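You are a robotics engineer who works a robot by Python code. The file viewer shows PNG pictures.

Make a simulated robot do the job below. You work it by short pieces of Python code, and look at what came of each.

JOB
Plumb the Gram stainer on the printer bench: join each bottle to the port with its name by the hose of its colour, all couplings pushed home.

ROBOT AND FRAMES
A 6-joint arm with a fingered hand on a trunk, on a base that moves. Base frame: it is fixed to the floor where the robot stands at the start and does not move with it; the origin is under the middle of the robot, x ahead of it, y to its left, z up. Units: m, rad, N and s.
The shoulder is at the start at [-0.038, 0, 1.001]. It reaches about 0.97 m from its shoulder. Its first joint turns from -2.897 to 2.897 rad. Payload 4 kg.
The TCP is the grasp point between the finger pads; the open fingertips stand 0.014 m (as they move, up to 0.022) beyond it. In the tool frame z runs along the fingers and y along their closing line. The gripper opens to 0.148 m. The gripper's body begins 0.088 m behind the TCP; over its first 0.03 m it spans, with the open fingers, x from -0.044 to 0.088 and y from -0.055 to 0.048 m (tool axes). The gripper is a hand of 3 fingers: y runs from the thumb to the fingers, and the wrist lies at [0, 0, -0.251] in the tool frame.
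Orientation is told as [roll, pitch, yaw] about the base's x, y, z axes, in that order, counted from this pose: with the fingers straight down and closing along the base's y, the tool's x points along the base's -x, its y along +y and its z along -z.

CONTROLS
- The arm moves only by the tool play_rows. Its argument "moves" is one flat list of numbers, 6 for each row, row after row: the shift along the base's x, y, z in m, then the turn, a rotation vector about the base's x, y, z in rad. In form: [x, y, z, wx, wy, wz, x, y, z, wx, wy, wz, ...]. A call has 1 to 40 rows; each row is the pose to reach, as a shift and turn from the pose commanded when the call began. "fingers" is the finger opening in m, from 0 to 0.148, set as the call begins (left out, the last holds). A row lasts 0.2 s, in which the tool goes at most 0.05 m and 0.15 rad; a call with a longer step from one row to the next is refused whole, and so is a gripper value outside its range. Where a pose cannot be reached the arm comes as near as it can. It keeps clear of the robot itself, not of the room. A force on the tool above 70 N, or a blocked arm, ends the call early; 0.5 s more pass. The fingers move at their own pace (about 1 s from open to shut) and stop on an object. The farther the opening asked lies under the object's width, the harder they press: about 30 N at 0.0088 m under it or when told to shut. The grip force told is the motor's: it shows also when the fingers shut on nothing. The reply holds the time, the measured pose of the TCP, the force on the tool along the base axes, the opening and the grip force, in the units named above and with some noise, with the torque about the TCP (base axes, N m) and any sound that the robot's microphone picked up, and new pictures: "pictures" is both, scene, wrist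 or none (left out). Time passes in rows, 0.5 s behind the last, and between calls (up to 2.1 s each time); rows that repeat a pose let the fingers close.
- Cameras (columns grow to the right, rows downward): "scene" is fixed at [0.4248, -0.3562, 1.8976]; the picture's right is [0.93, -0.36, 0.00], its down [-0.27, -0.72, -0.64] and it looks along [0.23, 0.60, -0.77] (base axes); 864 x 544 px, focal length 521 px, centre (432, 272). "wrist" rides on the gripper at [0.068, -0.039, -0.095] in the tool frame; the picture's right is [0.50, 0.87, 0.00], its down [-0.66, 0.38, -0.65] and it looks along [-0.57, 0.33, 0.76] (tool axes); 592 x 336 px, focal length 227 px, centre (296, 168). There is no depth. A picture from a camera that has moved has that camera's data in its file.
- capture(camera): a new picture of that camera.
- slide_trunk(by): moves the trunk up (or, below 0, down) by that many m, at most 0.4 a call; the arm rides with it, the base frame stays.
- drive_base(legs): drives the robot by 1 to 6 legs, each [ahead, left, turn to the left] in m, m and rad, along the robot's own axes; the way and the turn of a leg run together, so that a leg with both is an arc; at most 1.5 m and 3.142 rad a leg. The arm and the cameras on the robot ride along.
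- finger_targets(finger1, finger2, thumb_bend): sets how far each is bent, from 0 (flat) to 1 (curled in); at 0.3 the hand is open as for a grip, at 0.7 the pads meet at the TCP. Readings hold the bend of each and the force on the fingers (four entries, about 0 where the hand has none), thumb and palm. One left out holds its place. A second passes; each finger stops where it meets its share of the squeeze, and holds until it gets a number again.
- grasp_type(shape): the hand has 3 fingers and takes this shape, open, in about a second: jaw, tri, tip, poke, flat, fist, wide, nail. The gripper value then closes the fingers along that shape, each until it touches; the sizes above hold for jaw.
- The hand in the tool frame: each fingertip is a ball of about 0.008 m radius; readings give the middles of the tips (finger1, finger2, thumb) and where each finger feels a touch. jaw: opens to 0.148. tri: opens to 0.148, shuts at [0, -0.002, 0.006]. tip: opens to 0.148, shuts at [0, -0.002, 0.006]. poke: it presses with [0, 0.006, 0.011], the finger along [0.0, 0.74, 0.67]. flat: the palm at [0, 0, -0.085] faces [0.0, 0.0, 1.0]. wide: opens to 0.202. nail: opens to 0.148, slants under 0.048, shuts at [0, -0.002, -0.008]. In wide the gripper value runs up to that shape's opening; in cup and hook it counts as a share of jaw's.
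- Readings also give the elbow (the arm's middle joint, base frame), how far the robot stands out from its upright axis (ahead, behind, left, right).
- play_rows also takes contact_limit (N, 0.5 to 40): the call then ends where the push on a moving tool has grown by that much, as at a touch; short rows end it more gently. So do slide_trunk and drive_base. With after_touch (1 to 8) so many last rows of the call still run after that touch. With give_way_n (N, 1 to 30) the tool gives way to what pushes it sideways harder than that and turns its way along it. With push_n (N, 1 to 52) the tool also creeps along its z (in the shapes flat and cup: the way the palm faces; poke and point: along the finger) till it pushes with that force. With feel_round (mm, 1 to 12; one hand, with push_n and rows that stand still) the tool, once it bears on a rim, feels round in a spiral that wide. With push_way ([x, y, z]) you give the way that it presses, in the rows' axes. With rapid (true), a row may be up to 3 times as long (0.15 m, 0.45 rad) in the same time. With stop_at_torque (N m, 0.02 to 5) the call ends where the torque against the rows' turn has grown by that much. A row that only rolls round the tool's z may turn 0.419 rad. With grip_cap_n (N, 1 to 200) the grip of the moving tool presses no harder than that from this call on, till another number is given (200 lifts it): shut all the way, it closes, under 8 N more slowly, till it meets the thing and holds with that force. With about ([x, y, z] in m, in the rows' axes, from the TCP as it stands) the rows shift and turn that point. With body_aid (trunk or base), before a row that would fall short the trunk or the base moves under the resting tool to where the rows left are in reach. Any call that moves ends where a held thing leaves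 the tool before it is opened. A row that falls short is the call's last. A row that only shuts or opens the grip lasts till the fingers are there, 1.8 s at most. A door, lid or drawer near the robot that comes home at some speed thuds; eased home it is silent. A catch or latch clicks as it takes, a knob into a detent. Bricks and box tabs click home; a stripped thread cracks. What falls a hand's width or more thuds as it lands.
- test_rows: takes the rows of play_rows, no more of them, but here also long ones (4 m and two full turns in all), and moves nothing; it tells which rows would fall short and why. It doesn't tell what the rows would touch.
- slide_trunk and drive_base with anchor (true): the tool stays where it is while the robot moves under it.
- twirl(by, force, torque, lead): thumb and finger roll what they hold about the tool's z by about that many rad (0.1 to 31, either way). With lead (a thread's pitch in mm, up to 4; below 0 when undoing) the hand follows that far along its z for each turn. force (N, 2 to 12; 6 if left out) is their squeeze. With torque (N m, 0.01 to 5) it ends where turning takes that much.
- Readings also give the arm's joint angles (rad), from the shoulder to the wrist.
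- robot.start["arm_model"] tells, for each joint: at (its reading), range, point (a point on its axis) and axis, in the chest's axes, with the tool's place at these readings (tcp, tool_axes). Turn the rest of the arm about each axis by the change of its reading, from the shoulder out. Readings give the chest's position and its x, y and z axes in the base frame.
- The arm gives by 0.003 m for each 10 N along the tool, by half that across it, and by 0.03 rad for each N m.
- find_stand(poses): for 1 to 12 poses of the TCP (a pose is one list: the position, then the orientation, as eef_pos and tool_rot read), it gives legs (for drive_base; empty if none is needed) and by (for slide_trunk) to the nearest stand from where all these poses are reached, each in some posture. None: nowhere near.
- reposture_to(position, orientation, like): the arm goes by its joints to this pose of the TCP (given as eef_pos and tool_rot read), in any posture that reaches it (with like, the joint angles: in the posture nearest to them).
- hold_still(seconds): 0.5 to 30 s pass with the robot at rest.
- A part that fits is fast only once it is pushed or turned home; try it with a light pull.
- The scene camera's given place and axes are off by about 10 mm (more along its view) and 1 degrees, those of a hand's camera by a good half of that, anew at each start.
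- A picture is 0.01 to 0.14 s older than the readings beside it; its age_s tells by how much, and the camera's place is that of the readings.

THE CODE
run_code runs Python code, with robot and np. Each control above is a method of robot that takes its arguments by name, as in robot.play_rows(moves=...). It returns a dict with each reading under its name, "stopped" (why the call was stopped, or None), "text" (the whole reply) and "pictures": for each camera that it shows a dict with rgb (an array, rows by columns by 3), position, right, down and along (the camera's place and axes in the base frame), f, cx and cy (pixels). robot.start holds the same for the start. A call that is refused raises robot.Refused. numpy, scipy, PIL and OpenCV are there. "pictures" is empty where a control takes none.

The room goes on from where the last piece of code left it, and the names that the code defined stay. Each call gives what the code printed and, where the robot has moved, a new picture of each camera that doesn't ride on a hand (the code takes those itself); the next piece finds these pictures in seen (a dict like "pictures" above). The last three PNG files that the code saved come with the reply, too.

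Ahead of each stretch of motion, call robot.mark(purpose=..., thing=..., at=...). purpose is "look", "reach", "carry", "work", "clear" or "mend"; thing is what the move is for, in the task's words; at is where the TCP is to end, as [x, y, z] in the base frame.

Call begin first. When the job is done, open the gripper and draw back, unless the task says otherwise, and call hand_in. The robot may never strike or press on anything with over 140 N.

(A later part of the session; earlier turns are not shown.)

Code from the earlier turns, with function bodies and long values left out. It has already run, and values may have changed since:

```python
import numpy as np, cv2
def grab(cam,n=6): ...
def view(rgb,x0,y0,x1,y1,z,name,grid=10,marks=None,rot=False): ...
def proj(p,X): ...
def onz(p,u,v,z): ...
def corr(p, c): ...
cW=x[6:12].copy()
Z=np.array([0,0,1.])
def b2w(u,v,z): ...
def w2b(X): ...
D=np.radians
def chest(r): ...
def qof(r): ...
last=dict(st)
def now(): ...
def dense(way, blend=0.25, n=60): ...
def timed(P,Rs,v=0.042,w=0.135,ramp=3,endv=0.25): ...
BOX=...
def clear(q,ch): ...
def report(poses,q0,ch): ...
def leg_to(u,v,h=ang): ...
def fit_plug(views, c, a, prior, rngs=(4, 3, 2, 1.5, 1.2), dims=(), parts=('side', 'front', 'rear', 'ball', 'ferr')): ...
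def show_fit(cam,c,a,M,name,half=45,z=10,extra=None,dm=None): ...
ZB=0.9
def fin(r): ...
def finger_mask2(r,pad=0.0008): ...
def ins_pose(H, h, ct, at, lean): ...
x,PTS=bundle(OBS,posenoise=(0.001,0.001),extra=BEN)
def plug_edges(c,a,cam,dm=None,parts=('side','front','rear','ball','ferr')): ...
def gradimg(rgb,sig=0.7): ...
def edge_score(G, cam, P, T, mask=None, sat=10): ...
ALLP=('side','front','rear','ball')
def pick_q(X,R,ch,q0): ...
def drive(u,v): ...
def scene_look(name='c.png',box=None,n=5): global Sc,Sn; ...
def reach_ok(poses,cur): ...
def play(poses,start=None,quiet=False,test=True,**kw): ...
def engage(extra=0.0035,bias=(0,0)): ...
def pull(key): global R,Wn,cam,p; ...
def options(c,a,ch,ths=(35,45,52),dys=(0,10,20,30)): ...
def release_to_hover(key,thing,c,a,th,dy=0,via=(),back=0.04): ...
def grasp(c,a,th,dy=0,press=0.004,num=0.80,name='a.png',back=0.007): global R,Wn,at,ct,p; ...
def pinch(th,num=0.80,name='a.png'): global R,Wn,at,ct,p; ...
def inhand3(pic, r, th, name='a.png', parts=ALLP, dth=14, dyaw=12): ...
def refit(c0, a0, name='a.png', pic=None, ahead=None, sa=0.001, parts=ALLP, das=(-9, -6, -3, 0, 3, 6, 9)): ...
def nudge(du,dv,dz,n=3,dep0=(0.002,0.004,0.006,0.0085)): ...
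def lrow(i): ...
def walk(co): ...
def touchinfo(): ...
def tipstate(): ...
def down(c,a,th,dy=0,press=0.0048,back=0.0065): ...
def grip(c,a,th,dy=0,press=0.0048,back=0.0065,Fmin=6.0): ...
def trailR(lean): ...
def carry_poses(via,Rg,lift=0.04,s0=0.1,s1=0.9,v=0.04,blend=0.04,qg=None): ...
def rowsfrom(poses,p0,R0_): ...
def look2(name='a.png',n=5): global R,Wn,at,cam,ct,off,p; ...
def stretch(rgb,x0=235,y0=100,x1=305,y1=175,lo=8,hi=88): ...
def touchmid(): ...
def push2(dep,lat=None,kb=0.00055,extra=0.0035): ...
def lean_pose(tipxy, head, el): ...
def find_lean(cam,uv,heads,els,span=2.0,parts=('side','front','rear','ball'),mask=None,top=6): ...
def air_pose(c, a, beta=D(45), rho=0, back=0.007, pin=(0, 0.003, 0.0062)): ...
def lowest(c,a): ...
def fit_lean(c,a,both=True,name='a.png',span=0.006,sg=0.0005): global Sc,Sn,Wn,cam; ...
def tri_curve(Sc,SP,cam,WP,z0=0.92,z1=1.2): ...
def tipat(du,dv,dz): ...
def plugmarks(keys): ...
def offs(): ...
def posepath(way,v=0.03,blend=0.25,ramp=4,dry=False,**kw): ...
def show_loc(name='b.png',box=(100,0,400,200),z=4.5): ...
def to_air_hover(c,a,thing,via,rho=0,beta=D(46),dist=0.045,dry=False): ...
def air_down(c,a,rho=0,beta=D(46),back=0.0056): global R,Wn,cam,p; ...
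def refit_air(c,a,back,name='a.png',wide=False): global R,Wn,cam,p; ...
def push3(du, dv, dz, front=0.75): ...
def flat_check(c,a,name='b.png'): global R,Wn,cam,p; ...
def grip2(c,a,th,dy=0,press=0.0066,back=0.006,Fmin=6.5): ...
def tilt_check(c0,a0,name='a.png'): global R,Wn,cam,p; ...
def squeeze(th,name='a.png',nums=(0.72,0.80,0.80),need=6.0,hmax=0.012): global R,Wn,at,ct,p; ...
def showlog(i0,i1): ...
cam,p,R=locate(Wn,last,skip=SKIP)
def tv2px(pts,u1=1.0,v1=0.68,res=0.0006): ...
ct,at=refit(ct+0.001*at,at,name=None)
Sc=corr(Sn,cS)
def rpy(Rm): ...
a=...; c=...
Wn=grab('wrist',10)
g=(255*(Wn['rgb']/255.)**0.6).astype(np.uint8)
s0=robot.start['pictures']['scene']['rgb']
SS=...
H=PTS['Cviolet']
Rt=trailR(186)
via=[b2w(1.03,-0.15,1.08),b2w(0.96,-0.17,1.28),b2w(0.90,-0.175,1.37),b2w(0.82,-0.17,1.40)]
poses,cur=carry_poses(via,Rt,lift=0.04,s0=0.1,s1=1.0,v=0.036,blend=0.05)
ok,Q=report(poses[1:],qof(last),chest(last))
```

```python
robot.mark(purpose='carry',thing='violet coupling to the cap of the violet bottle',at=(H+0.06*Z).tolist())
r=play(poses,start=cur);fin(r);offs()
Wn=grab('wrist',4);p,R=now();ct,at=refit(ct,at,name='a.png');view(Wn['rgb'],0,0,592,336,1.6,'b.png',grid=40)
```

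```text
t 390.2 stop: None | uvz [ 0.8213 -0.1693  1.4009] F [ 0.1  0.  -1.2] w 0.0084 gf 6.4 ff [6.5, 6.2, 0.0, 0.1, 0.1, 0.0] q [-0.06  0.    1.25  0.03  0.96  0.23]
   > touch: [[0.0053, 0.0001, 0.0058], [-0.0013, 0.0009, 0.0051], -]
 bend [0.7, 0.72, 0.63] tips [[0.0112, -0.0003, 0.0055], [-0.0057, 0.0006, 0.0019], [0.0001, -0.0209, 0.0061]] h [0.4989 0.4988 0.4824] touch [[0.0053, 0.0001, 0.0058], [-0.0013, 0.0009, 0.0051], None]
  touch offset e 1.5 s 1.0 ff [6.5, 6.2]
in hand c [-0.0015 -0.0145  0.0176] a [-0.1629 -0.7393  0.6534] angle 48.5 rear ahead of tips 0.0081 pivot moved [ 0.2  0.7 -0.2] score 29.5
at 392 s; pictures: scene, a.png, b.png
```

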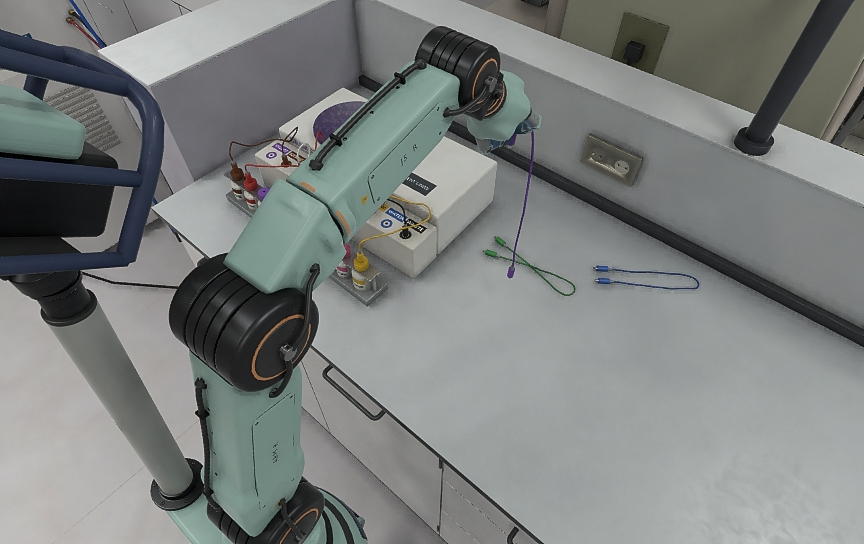

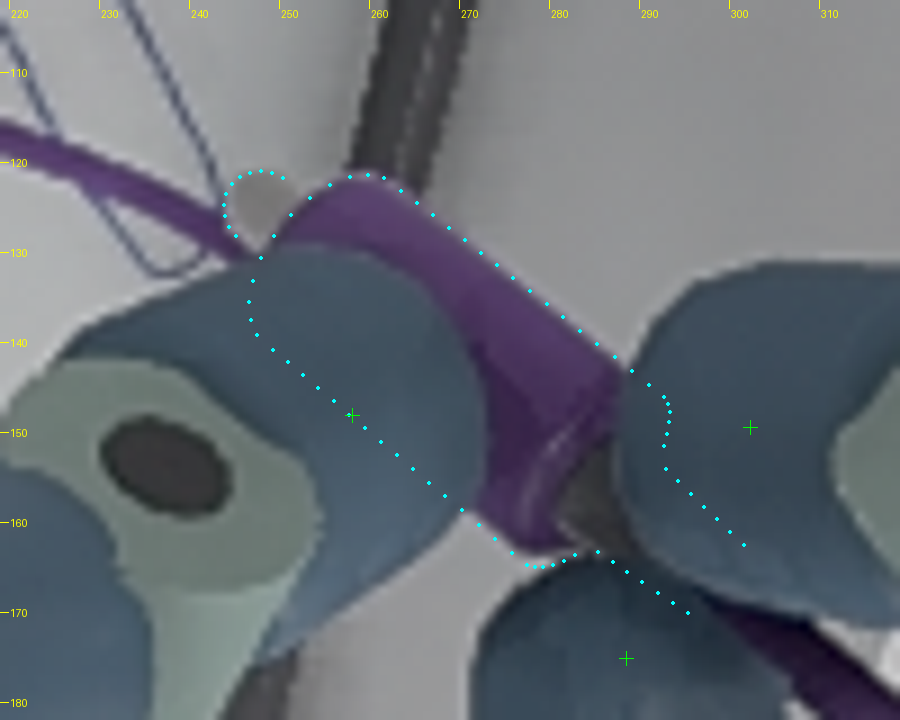

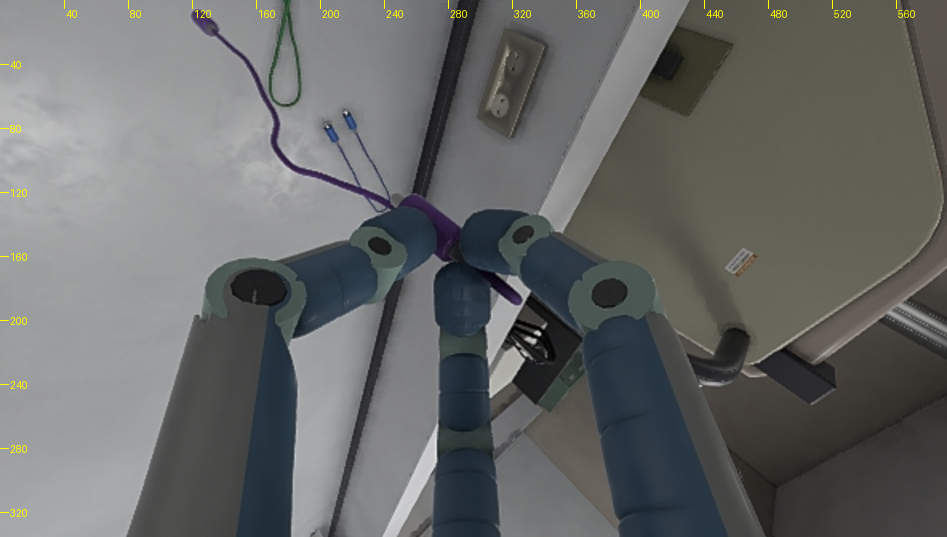

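```python
Rt=trailR(186)
poses=timed(*dense([now(),(b2w(0.70,-0.135,1.40),Rt),(b2w(0.605,-0.085,1.395),Rt)],blend=0.2),v=0.026,ramp=4);cur=now();ok,Q=report(poses,qof(last),chest(last));print(ok,reach_ok(poses,cur),leg_to(0.18,0.224))
if ok:
    r=play(poses,start=cur);offs()
    if not r['stopped']: r=drive(0.18,0.224);fin(r);offs();print(w2b(np.r_[r['robot x, y, heading'][:2],0]))
    Wn=grab('wrist',4);p,R=now();ct,at=refit(ct,at,name='a.png');view(Wn['rgb'],0,0,592,336,1.6,'b.png',grid=40)
```

```text
rows 12 err 0.0000 margin [2.18 0.94 0.71 2.27 1.01 2.1 ] min|j6| 0.83 maxstep 0.12 clear 0.380 (part 10,row 0) qend [-0.68 -0.53  1.85 -0.59  0.99  0.9 ]
True True [-0.0664138873112789, 0.43736605552381025, 0.0]
t 395.1 stop: None | uvz [ 0.6068 -0.0878  1.395 ] F [-0.   1.3  0. ] w 0.0085 gf 6.1 ff [6.4, 6.2, 0.0, 0.0, 0.1, 0.1] q [-0.67 -0.53  1.85 -0.59  1.    0.9 ]
   > touch: [[0.004, 0.0003, 0.0062], [-0.0008, 0.0009, 0.0046], -]
  touch offset e 1.5 s 0.9 ff [6.4, 6.2]
t 400.5 stop: None | uvz [0.5358 0.3463 1.3943] F [ 0.5 -0.3 -1. ] w 0.0086 gf 6.5 ff [6.4, 6.3, 0.1, 0.0, 0.2, 0.1] q [-0.67 -0.53  1.85 -0.59  1.    0.9 ]
   > touch: [[0.0055, 0.0, 0.0059], [-0.0008, 0.0013, 0.0044], -]
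 bend [0.69, 0.72, 0.63] tips [[0.0112, -0.0003, 0.0055], [-0.0057, 0.0006, 0.0019], [0.0001, -0.0209, 0.0061]] h [0.4923 0.4925 0.4748] touch [[0.0055, 0.0, 0.0059], [-0.0008, 0.0013, 0.0044], None]
  touch offset e 1.4 s 0.7 ff [6.4, 6.3]
[0.1769 0.2204 0.    ]
in hand c [-0.0013 -0.0144  0.0178] a [-0.1493 -0.723   0.6745] angle 47.0 rear ahead of tips 0.0082 pivot moved [-0.  -0.3 -0.2] score 32.4
at 403 s; pictures: scene, a.png, b.png
```

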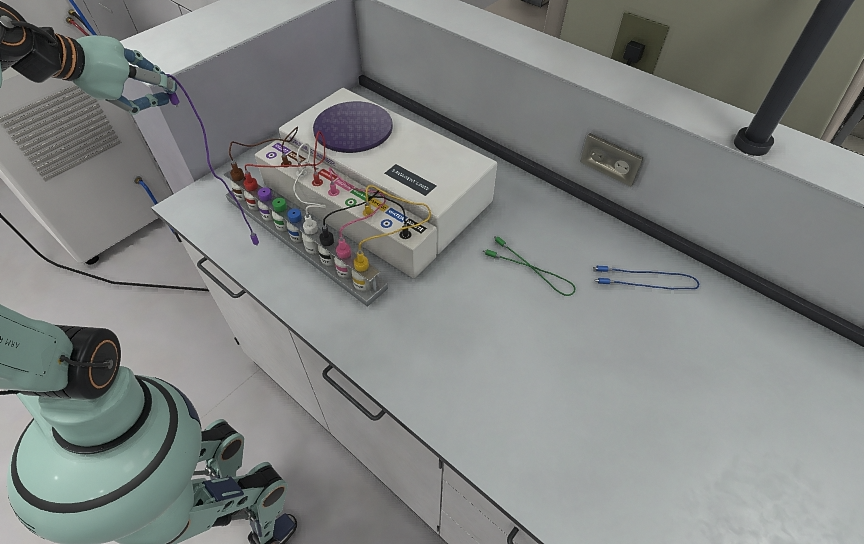

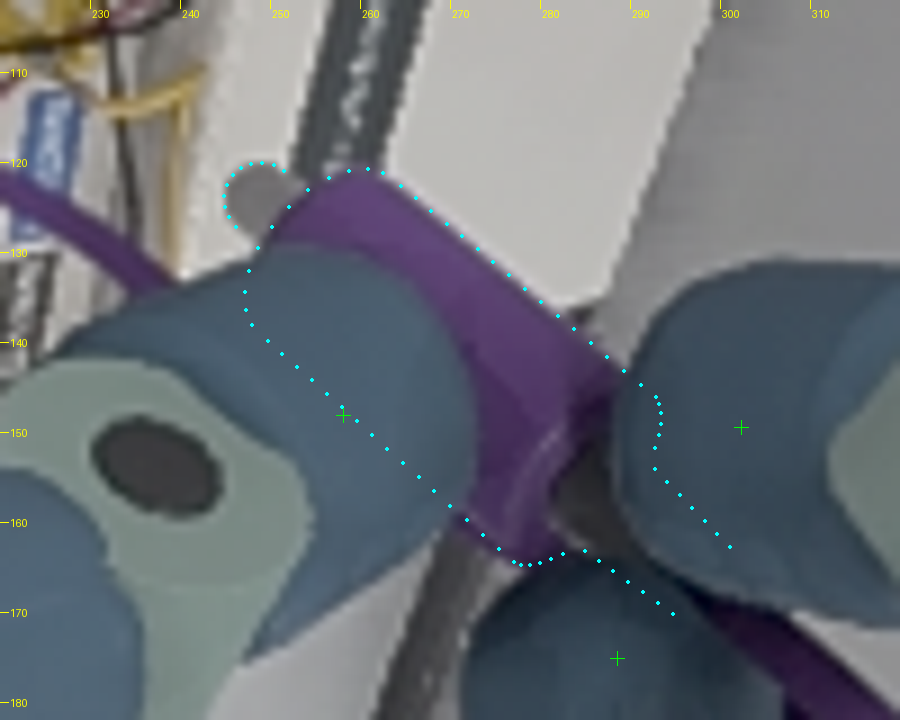

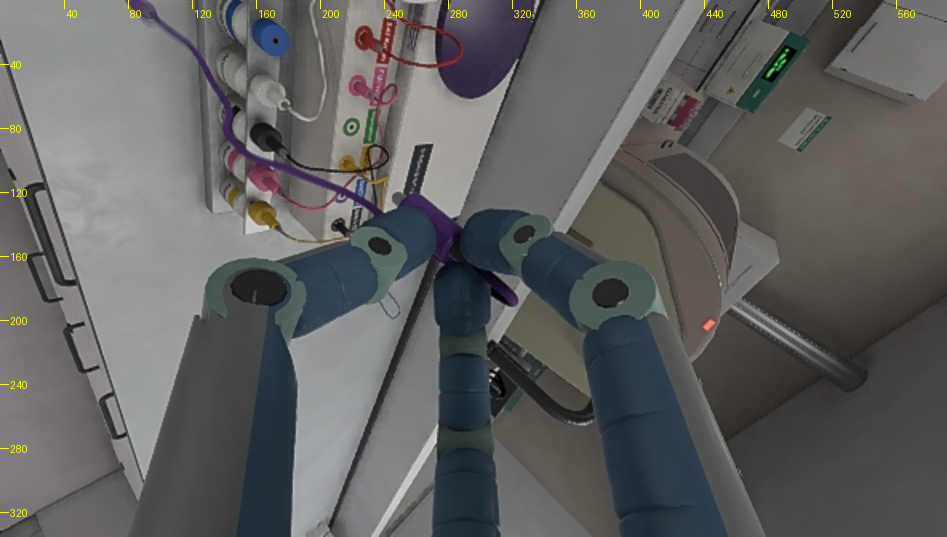

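```python
scene_look(None);camW=corr(Wn,cW)
def ray(cm,u_,v_):
    d=np.array(cm['along'])+(u_-cm['cx'])/cm['f']*np.array(cm['right'])+(v_-cm['cy'])/cm['f']*np.array(cm['down']);return np.array(cm['position']),d/np.linalg.norm(d)
def tri2(c1,p1,c2,p2):
    A_=np.zeros((3,3));b_=np.zeros(3)
    for o,d in (ray(c1,*p1),ray(c2,*p2)): M_=np.eye(3)-np.outer(d,d);A_+=M_;b_+=M_@o
    return np.linalg.solve(A_,b_)
print('free end',w2b(tri2(Sc,(254.5,240),camW,(88,4))))
for lean in (175,186,195):
    Xi,Ri=ins_pose(H,0.018,ct,at,D(lean));Rt=trailR(lean)
    way=[(b2w(0.537,0.39,1.32),Rt),(b2w(0.55,0.405,1.22),Rt),(b2w(0.62,0.42,1.13),Rt),(Xi+0.035*Z,Ri),(Xi,Ri)]
    print(lean,posepath(way,v=0.03,dry=True))
```

```text
free end [0.5705 0.3143 0.9963]
rows 17 err 0.0000 margin [2.   0.94 0.37 1.29 0.95 0.8 ] min|j6| 0.53 maxstep 0.15 clear 0.058 (part 10,row 16) qend [-0.57  0.18  2.1  -1.57  0.53  2.2 ]
175 True
rows 17 err 0.0000 margin [2.1  0.94 0.31 1.04 1.03 0.74] min|j6| 0.33 maxstep 0.12 clear 0.058 (part 10,row 16) qend [-0.49  0.14  2.16 -1.82  0.34  2.26]
186 True
rows 17 err 0.0000 margin [2.2  0.94 0.29 0.63 1.04 0.49] min|j6| 0.16 maxstep 0.24 clear 0.058 (part 10,row 16) qend [-0.41  0.12  2.18 -2.23  0.19  2.51]
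195 True
at 403 s; pictures: scene
```

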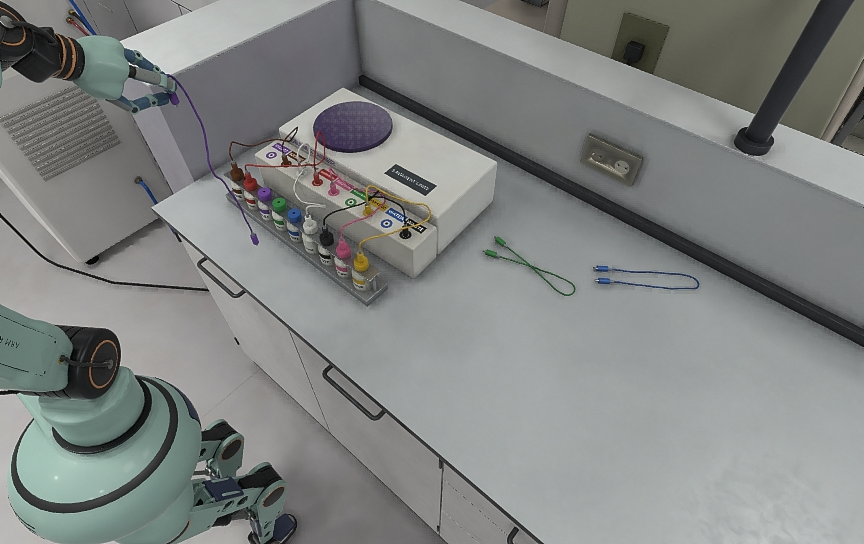

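```python
lean=181;Xi,Ri=ins_pose(H,0.018,ct,at,D(lean));Rt=trailR(lean)
way=[(b2w(0.533,0.385,1.32),Rt),(b2w(0.545,0.40,1.22),Rt),(b2w(0.615,0.415,1.135),Rt),(Xi+0.035*Z,Ri),(Xi,Ri)]
r=posepath(way,v=0.03);fin(r);offs()
look2();view(Wn['rgb'],0,0,592,336,1.6,'b.png',grid=40)
```

```text
rows 17 err 0.0000 margin [2.05 0.94 0.32 1.17 1.02 0.78] min|j6| 0.42 maxstep 0.12 clear 0.058 (part 10,row 16) qend [-0.53  0.16  2.14 -1.69  0.43  2.22]
t 407.2 stop: None | uvz [0.6813 0.4199 1.0645] F [ 0.4 -0.3 -0.1] w 0.0094 gf 6.1 ff [6.1, 6.2, 0.0, 0.0, 0.0, 0.0] q [-0.53  0.15  2.14 -1.69  0.43  2.22]
   > touch: [[0.0054, 0.0011, 0.0055], [-0.0015, 0.001, 0.0049], -]
 bend [0.69, 0.72, 0.63] tips [[0.0112, -0.0003, 0.0055], [-0.0051, -0.0006, 0.0018], [0.0001, -0.0209, 0.0061]] h [0.1622 0.1621 0.1453] touch [[0.0054, 0.0011, 0.0055], [-0.0015, 0.001, 0.0049], None]
  touch offset e 2.2 s 0.0 ff [6.1, 6.2]
locate: shift [ 1.  -1.  -0.4] rot [ 0.5  0.2 -2.2] edges 138 med err 0.23
in hand c [-0.0013 -0.0138  0.0182] a [-0.1546 -0.7105  0.6865] angle 46.0 rear ahead of tips 0.0077 pivot moved [0.1 0.4 0.2] score 29.8
end-H [ 2.34 -0.89 18.36] axis [ 0.017 -0.013 -1.   ]
at 407 s; pictures: scene, a.png, b.png
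```

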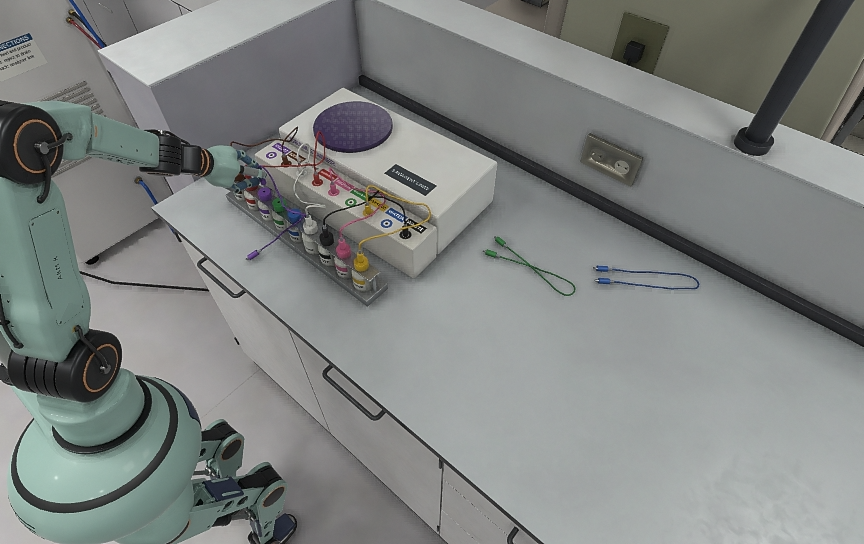

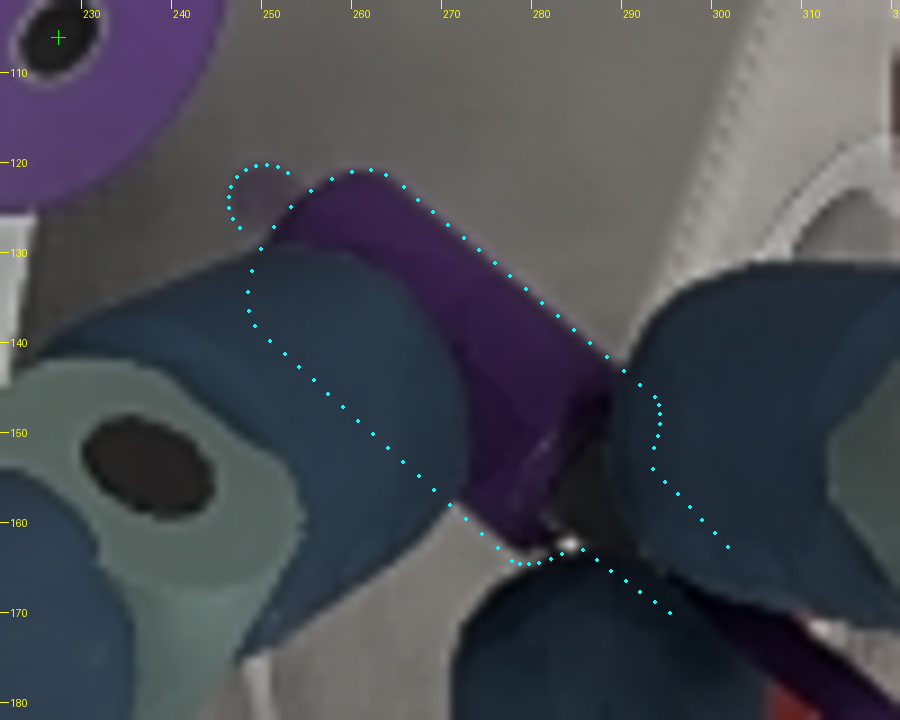

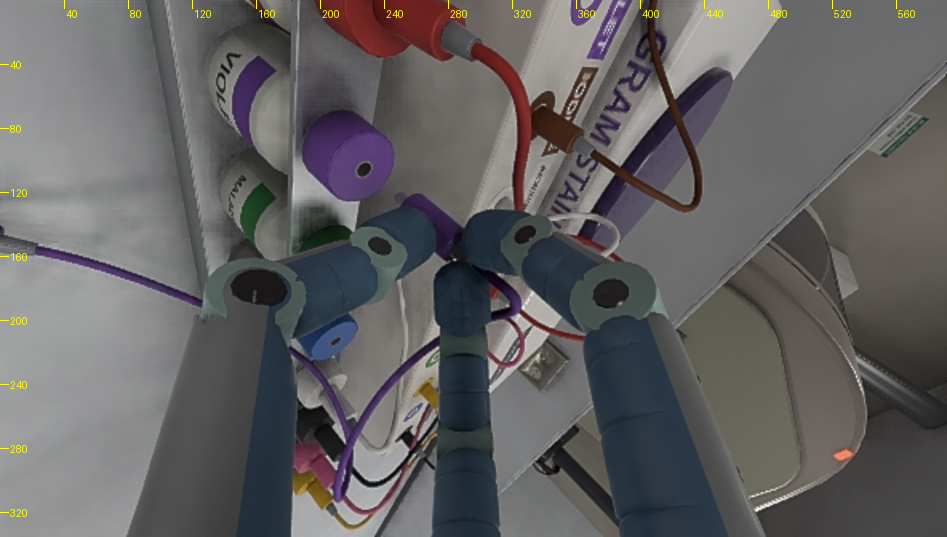

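```python
robot.mark(purpose='work',thing='push the violet coupling home in the VIOLET bottle',at=(p-0.03*Z).tolist())
c,a=engage(); touchinfo(); offs()
```

```text
t 408.9 stop: None | uvz [0.6781 0.4195 1.0436] F [-0.5 -1.2  7. ] w 0.0116 gf 8.5 ff [7.2, 9.4, 0.0, 0.0, 0.0, 0.0] q [-0.52  0.19  2.16 -1.81  0.42  2.36]
   > touch: [[0.0056, 0.0028, 0.0077], [-0.0021, -0.0002, 0.0082], -]
 bend [0.68, 0.72, 0.63] tips [[0.0108, 0.0024, 0.0067], [-0.0037, 0.0018, 0.001], [0.0001, -0.0209, 0.0061]] h [0.1424 0.1436 0.1245] touch [[0.0056, 0.0028, 0.0077], [-0.0021, -0.0002, 0.0082], None]
locate: shift [ 1.2 -0.9 -1.6] rot [-1.3 -0.1 -2.2] edges 195 med err 0.18
in socket: end-H [-0.14 -0.18 -6.13] axis [ 0.003 -0.017 -1.   ] by tips [ 0.01  -0.019 -1.   ] tips height 0.0400 score 21.7
  tips [-0.4  0.8 40. ] touch [ 1.8 -0.7 36.4] F [-0.5 -1.2  7. ] torque about hole [-0.017  0.007 -0.025]
  touch offset e 2.3 s 3.5 ff [7.2, 9.4]
at 409 s; pictures: scene, a.png
```

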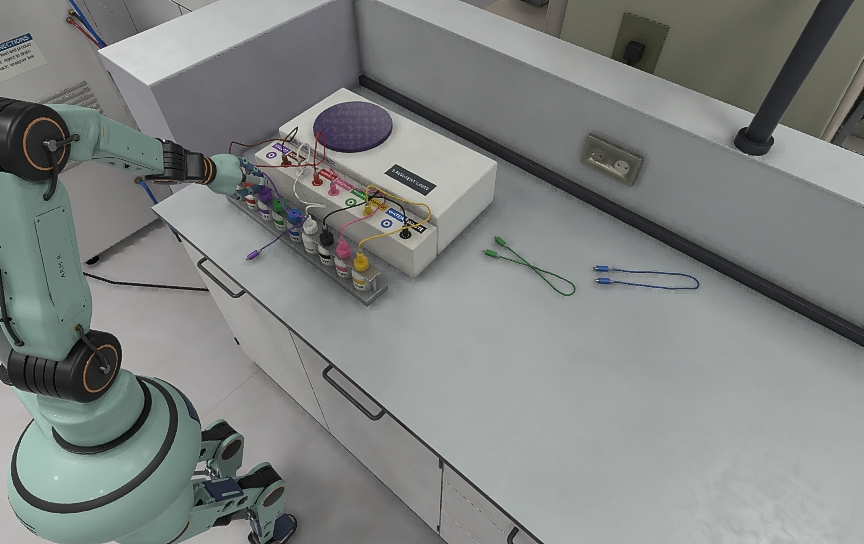

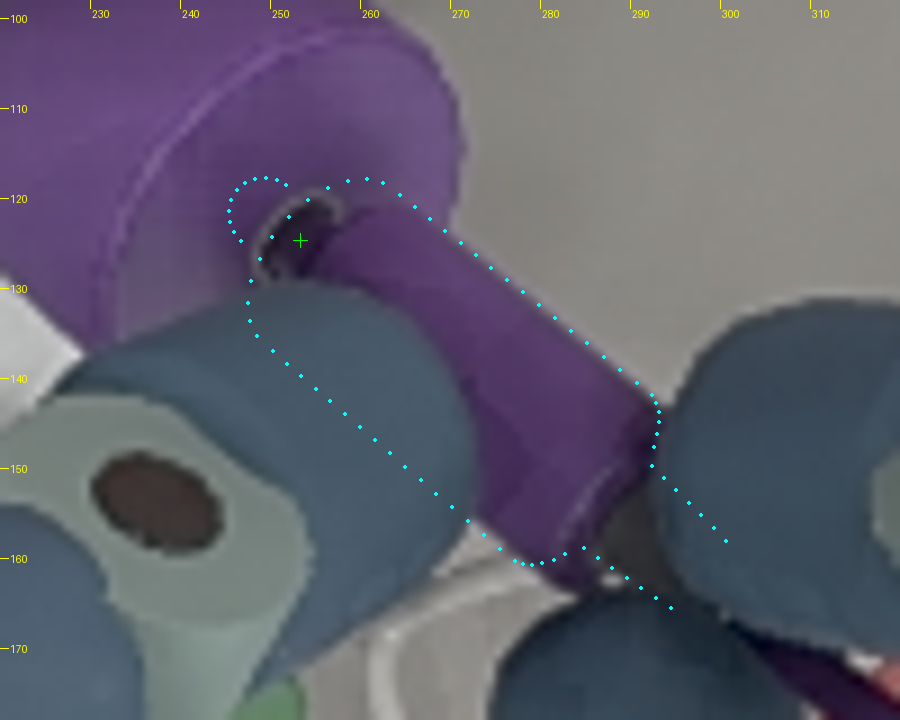

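```python
s,c,a=push3(-4.3,1.0,-15.5,front=0.8);offs();print(s)
```

```text
t 410.8 stop: None | uvz [0.6723 0.4202 1.0334] F [-2.2 -2.2 18.1] w 0.0153 gf 13.8 ff [9.3, 17.4, 0.1, 0.0, 0.0, 0.0] q [-0.53  0.21  2.18 -1.9   0.45  2.46]
   > touch: [[0.0077, 0.0063, 0.0082], [-0.0021, 0.0025, 0.0095], -]
   > heard: snap
 bend [0.66, 0.72, 0.63] tips [[0.0128, 0.0062, 0.0073], [-0.0029, 0.0071, 0.0007], [0.0001, -0.0209, 0.0061]] h [0.135  0.1375 0.1142] touch [[0.0077, 0.0063, 0.0082], [-0.0021, 0.0025, 0.0095], None]
locate: shift [ 1.4 -1.5 -0.9] rot [-1.6  0.8 -2.1] edges 193 med err 0.19
in socket: end-H [-0.05 -0.09 -8.93] axis [ 0.024 -0.022 -0.999] by tips [ 0.075 -0.034 -0.997] tips height 0.0340 score 28.1
  tips [-2.7  1.2 34. ] touch [-0.9 -0.3 28.7] F [-2.2 -2.2 18.1] torque about hole [-0.025  0.005 -0.021]
  touch offset e 1.8 s 5.0 ff [9.3, 17.4]
True
at 411 s; pictures: scene, a.png
```

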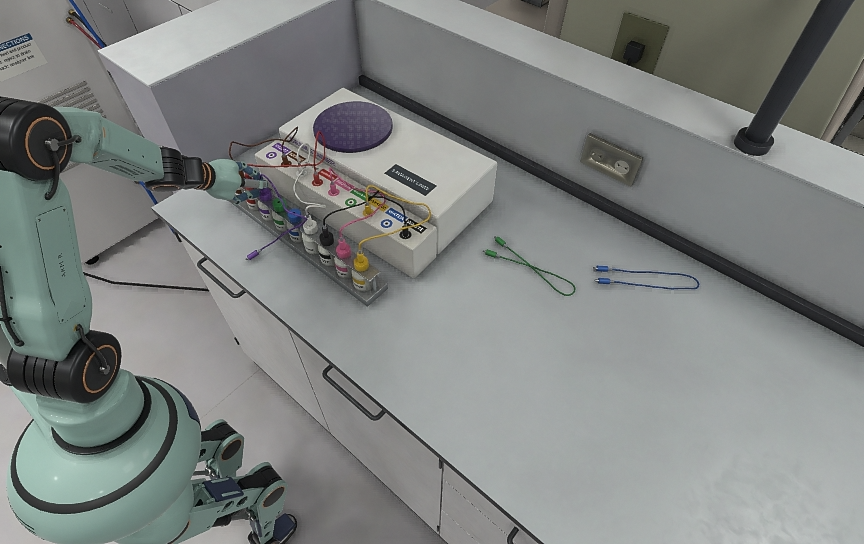

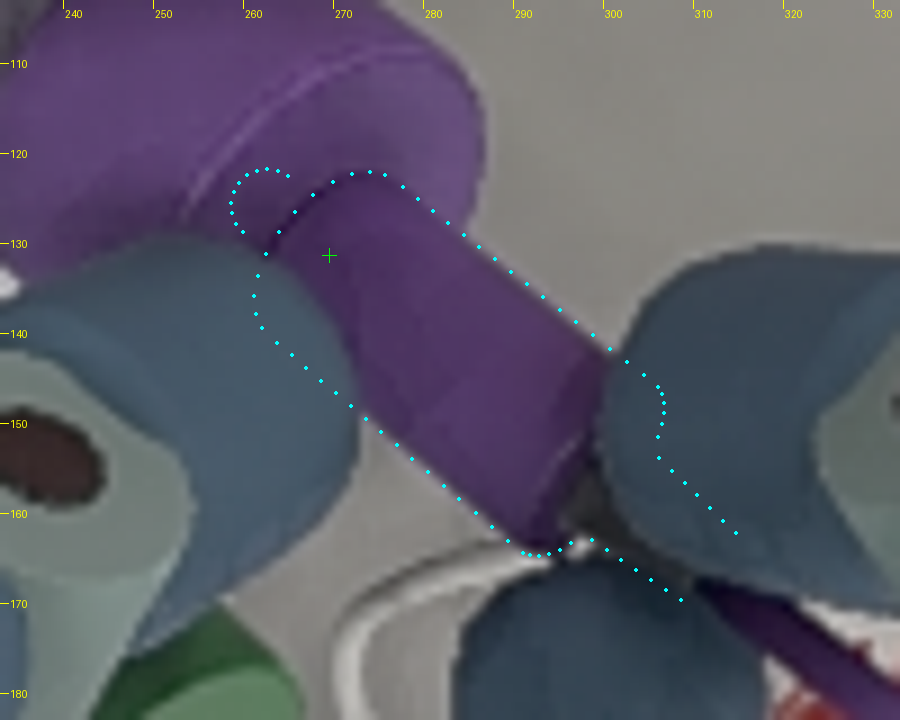

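```python
pull('Cviolet');offs()
scene_look('c.png',dict(u0=0.48,u1=0.9,v0=0.15,v1=0.68,res=0.0005),n=8)
c,a=find_lean(Sc,(252.5,255.5),range(140,200,5),range(0,45,5),span=2.5)
show_fit(Sc,c,a,None,'b.png',half=16,z=20)
```

```text
t 412.2 stop: None | uvz [0.6774 0.4216 1.0429] F [-0.2 -1.  -4.8] w 0.0097 gf 4.4 ff [4.2, 5.6, 0.0, 0.1, 0.1, 0.0] q [-0.53  0.19  2.16 -1.79  0.42  2.34]
   > touch: [[0.0058, -0.0011, 0.0081], [0.0, -0.0004, 0.0079], -]
 bend [0.69, 0.73, 0.63] tips [[0.0101, 0.0008, 0.0054], [-0.0034, 0.0004, 0.0022], [0.0001, -0.0209, 0.0061]] h [0.1413 0.1411 0.1238] touch [[0.0058, -0.0011, 0.0081], [0.0, -0.0004, 0.0079], None]
locate: shift [ 1.4 -1.6 -1.7] rot [-1.5 -0.5 -1.3] edges 195 med err 0.22
  touch offset e 2.0 s 3.9 ff [4.2, 5.6]
0.93 el 25 head 150 [0.5692 0.3549 0.9114]
0.93 el 25 head 155 [0.5696 0.3556 0.9114]
0.92 el 20 head 155 [0.5703 0.3552 0.9107]
0.90 el 35 head 145 [0.5692 0.3525 0.9137]
0.90 el 0 head 175 [0.5709 0.359  0.9068]
0.90 el 30 head 150 [0.569  0.3542 0.9123]
at 412 s; pictures: scene, a.png, c.png, b.png
```

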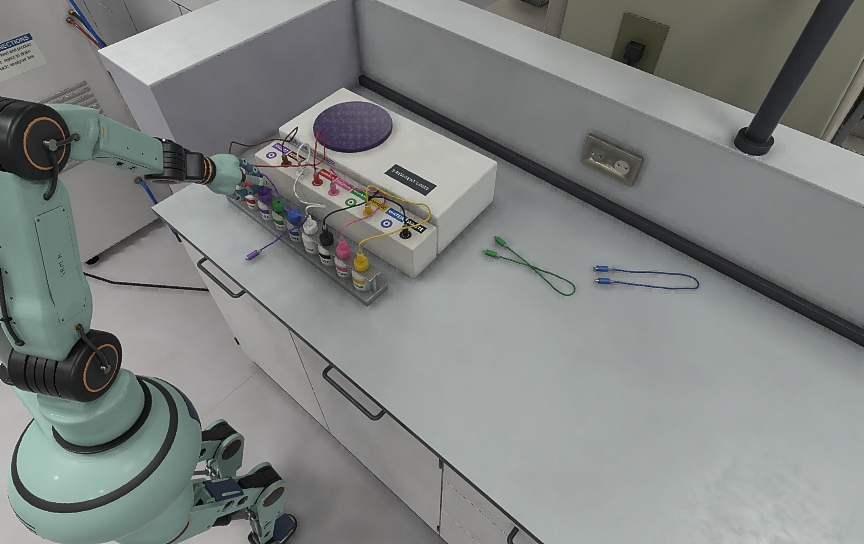

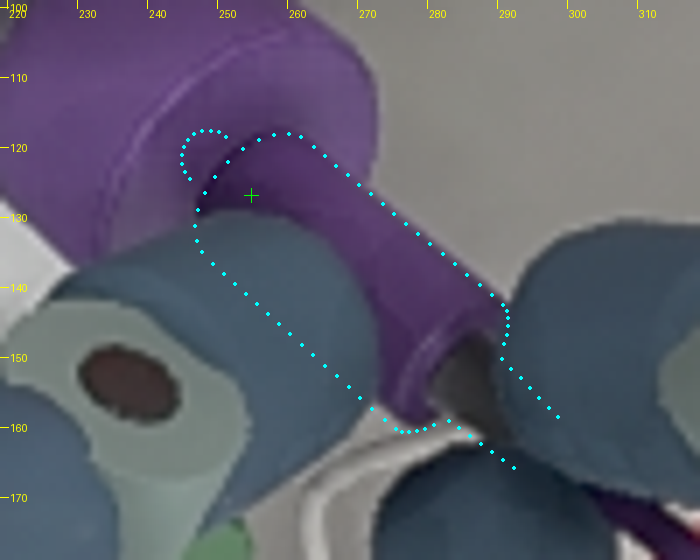

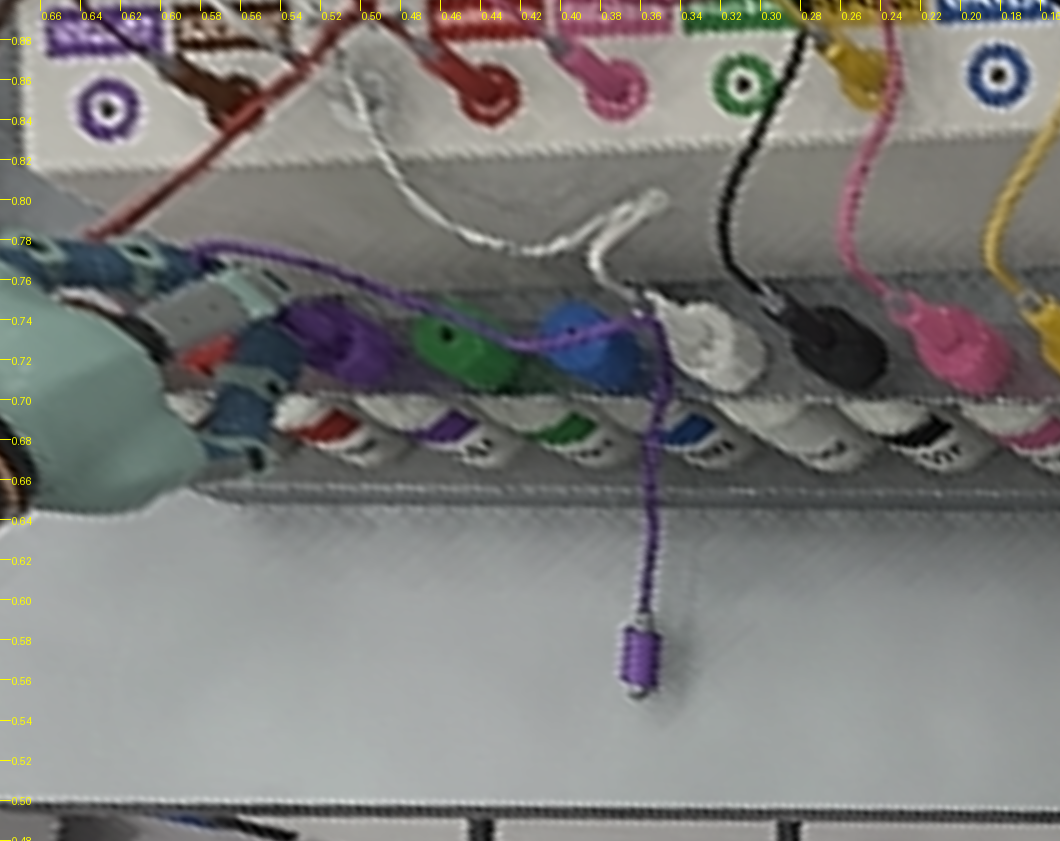

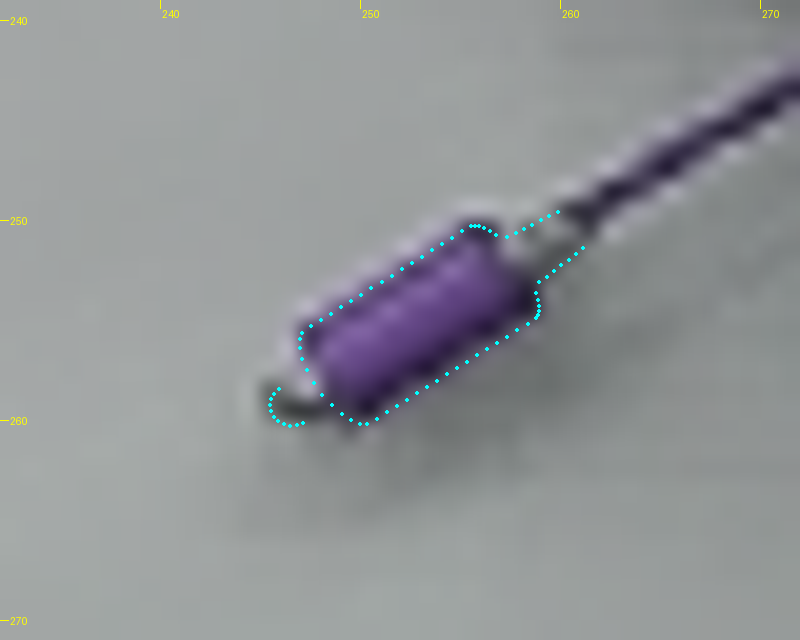

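```python
zc,a=lean_pose(None,152,D(27));c=onz(Sc,*proj(Sc,c),ZB+zc);print(w2b(c),BOX)
for rho in (0,-15,15):
    print(rho,to_air_hover(c,a,'free coupling of the violet hose',[b2w(0.615,0.41,1.10),b2w(0.585,0.37,1.06)],rho=D(rho),dry=True))
```

```text
[0.5691 0.3546 0.9117] [(0.496, 1.29, -1.5, 0.72, 0, 0.902), (0.661, 0.705, 0.052, 0.575, 0.9, 1.001), (0.755, 0.87, 0.01, 0.55, 0.9, 1.017), (0.845, 1.13, 0.015, 0.56, 0.9, 1.06), (0.55, 1.4, 0.7, 0.9, 0, 1.25), (1.27, 1.5, -1.5, 0.9, 0, 1.25), (0.65, 0.72, 0.045, 0.585, 0.9, 0.913)]
rows 14 err 0.0000 margin [2.23 1.48 0.34 1.29 0.92 0.84] min|j6| 0.48 maxstep 0.25 clear 0.005 (part 8,row 12) qend [-0.18  0.48  1.8   0.19  0.97  0.55]
0 True
rows 14 err 0.0000 margin [2.24 1.47 0.33 1.29 1.03 0.84] min|j6| 0.48 maxstep 0.27 clear 0.017 (part 8,row 12) qend [-0.09  0.44  1.9   0.42  0.87  0.13]
-15 True
rows 15 err 0.0000 margin [2.21 1.48 0.33 1.29 0.75 0.84] min|j6| 0.48 maxstep 0.22 clear -0.008 (part 8,row 12) qend [-0.24  0.56  1.67  0.04  1.14  0.88]
15 True
at 412 s; pictures: scene
```

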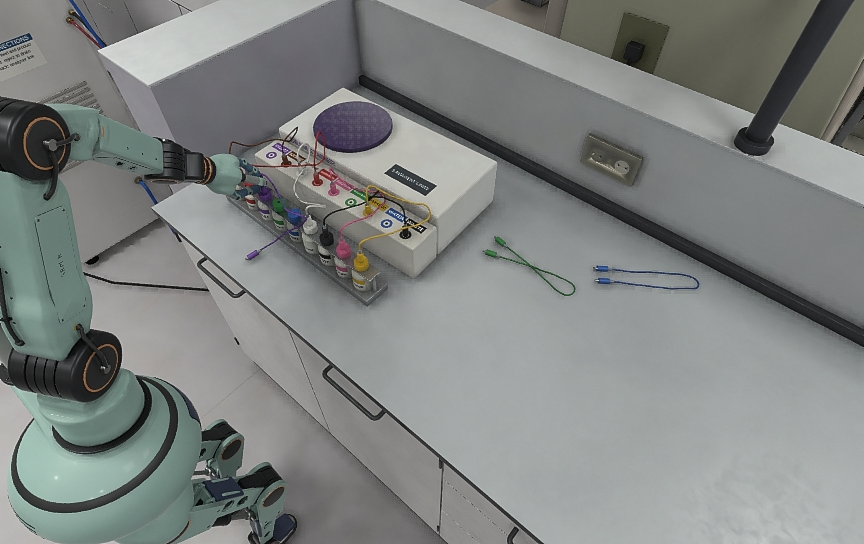

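```python
PIN_AIR=np.array([-0.0008,0.0081,0.0092]);RHO=D(-12)
r=to_air_hover(c,a,'free coupling of the violet hose',[b2w(0.615,0.41,1.10),b2w(0.585,0.37,1.06)],rho=RHO)
c,a=fit_lean(c,a,span=0.008);view(Wn['rgb'],0,0,592,336,1.6,'c.png',grid=40)
```

```text
rows 14 err 0.0000 margin [2.24 1.47 0.33 1.29 1.01 0.84] min|j6| 0.48 maxstep 0.26 clear 0.015 (part 8,row 12) qend [-0.11  0.44  1.88  0.37  0.88  0.22]
t 416.0 stop: None | uvz [0.5892 0.3338 0.9708] F [-0.3 -0.1 -0.6] w 0.0264 gf 0.1 ff [0.1, 0.1, 0.0, 0.0, 0.1, 0.1] q [-0.08  0.38  1.83  0.34  1.    0.24]
uvz [0.5684 0.357  0.9101] head 155.8 el 17.7 gap -0.0002
at 416 s; pictures: scene, a.png, b.png, c.png
```

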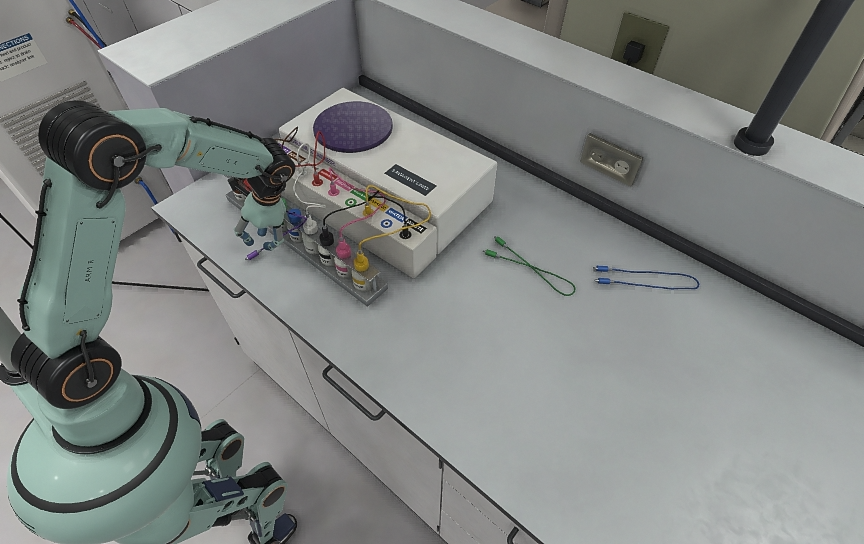

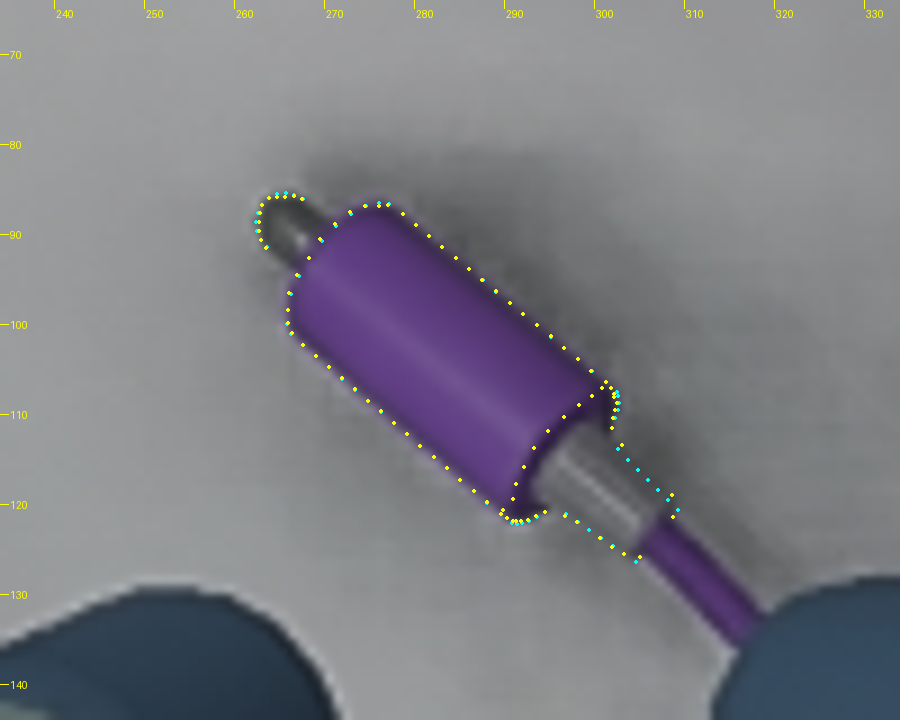

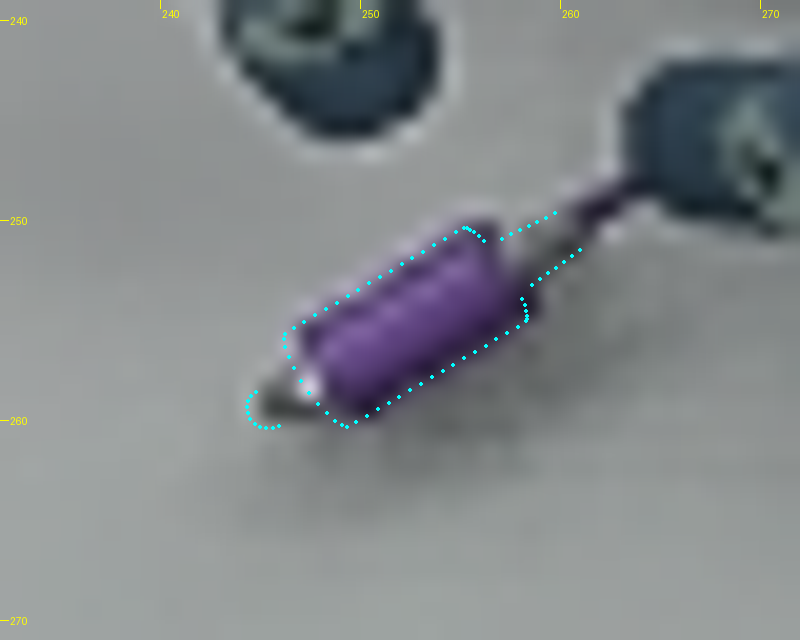

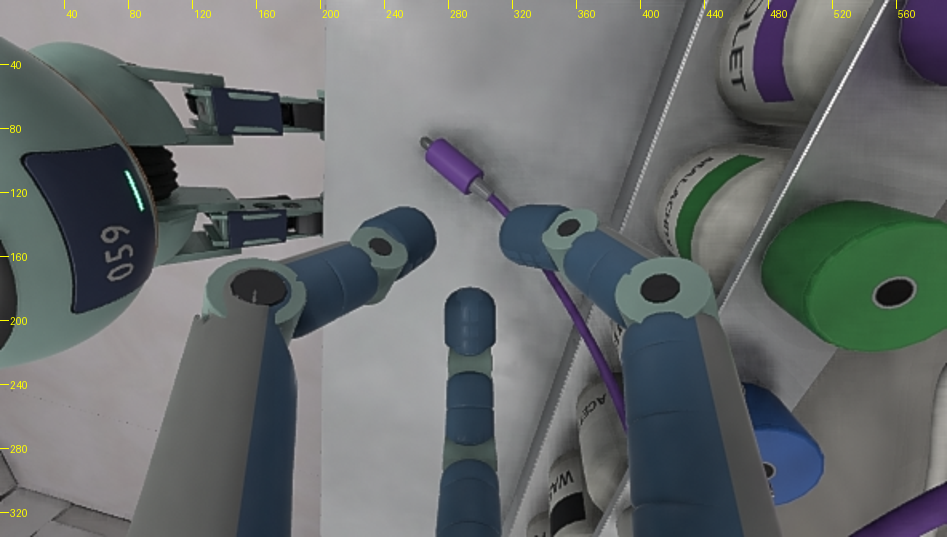

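```python
def fit_both(c,a,sg=0.0005,name='a.png',parts=ALLP+('rim','ferr')):
    # the scene picture gives only the direction of the axis; the wrist picture gives the place
    cs,as_=c.copy(),a.copy();G=gradimg(Sc['rgb']);g=np.arange(-0.005,0.0051,0.0007);O=np.stack(np.meshgrid(g,g),-1).reshape(-1,2);O=np.c_[O,np.zeros(len(O))]
    P,T,_=plug_edges(c,a,Sc,parts=('side','front','rear'));cs=c+O[edge_score(G,Sc,P[None]+O[:,None],T[None],None).argmax()];z0=cs[2];e0=a[2]
    cs,as_,_,M=fit_plug([(Sc,None)],cs,a,lambda c_,a_:[(c_[2]-z0)/0.0003,(a_[2]-e0)/0.01],rngs=(1.5,1.2,1.0),parts=('side','front','rear'))
    n=np.cross(as_,cs-Sc['position']);n/=np.linalg.norm(n)
    c,a,_,M=fit_plug([(cam,finger_mask2(last))],c,a,lambda c_,a_:[lowest(c_,a_)/sg,(a_@n)/0.004],rngs=(2,1.5,1.2),parts=parts)
    d=w2b(a);print('both: uvz',w2b(c),'head %.1f el %.1f'%(np.degrees(np.arctan2(d[1],d[0])),np.degrees(np.arcsin(-a[2]))),'gap %.4f'%lowest(c,a),'plane err %.3f'%(a@n))
    if name: show_fit(cam,c,a,M[0],name,half=40,z=9)
    return c,a
c,a=fit_both(c,a)
for be in (46,50):
    for rho in (-12,-18,-24):
        Xg,Rg=air_pose(c,a,beta=D(be),rho=D(rho),back=0.0083,pin=PIN_AIR);q=pick_q(Xg,Rg,chest(last),qof(last))
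        Tt=np.array(last['fingertips'])@Rg.T+Xg;print(be,rho,q.round(2),np.round(clear(q,chest(last)),3),'tip h',(Tt[:,2]-ZB).round(4))
```

```text
both: uvz [0.5684 0.3571 0.9103] head 156.1 el 18.6 gap -0.0001 plane err -0.001
46 -12 [-0.09  0.53  1.75  0.39  1.08  0.16] [0.003 1.   ] tip h [0.0227 0.0149 0.0319]
46 -18 [-0.05  0.52  1.78  0.47  1.06  0.  ] [0.006 3.   ] tip h [0.0246 0.0132 0.0314]
46 -24 [-0.02  0.52  1.81  0.55  1.06 -0.15] [0.007 3.   ] tip h [0.0264 0.0115 0.0307]
50 -12 [-0.1   0.49  1.81  0.38  0.99  0.16] [0.01 1.  ] tip h [0.0229 0.0152 0.0302]
50 -18 [-0.06  0.48  1.85  0.47  0.97 -0.  ] [0.014 1.   ] tip h [0.0248 0.0134 0.0297]
50 -24 [-0.02  0.48  1.87  0.57  0.97 -0.17] [0.015 3.   ] tip h [0.0266 0.0117 0.0291]
at 416 s; pictures: a.png
```

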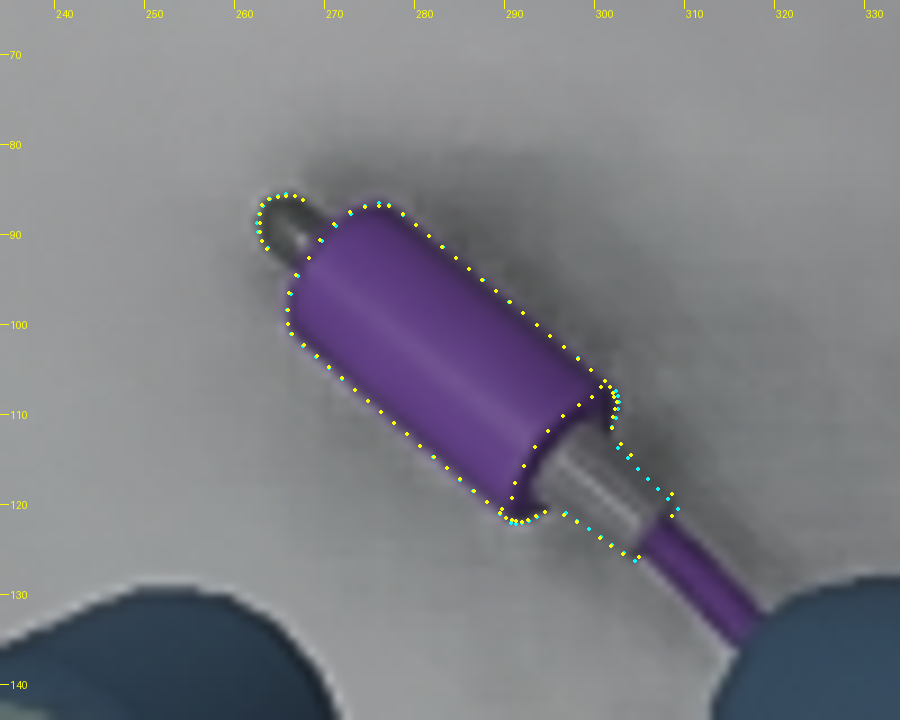

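```python
RHO=D(-18)
c,a,e=air_down(c,a,rho=RHO,beta=D(49),back=0.0083);print('gap',lowest(c,a))
scene_look(None);c,a=fit_both(c,a);p,R=now();e=R.T@(c-(0.0125+0.0083)*a-p)-PIN_AIR;print((e*1e3).round(1),R.T@a)
```

```text
rows 5 err 0.0000 margin [2.79 1.57 0.73 2.39 0.99 2.82] min|j6| 1.00 maxstep 0.09 clear 0.012 (part 3,row 4) qend [-0.06  0.49  1.83  0.47  1.    0.  ]
t 417.3 stop: None | uvz [0.5824 0.3491 0.9279] F [ 0.3 -0.4  0.2] w 0.0264 gf 0.1 ff [0.1, 0.0, 0.1, 0.1, 0.1, 0.1] q [-0.06  0.49  1.83  0.47  0.99  0.01]
 bend [0.63, 0.63, 0.63] tips [[0.0189, 0.0103, 0.0061], [-0.0189, 0.0108, 0.0062], [0.0001, -0.0209, 0.0061]] h [0.0244 0.0131 0.0297] touch None
ferrule error in tool (mm) [-1.7  0.8  1.4] [ 0.0538 -0.8117  0.5816]
gap 0.0006612587330382148
both: uvz [0.57   0.3575 0.9111] head 157.2 el 22.1 gap 0.0001 plane err -0.000
[ 0.7 -0.3 -2.2] [-0.0379 -0.7209  0.692 ]
at 417 s; pictures: scene, a.png
```

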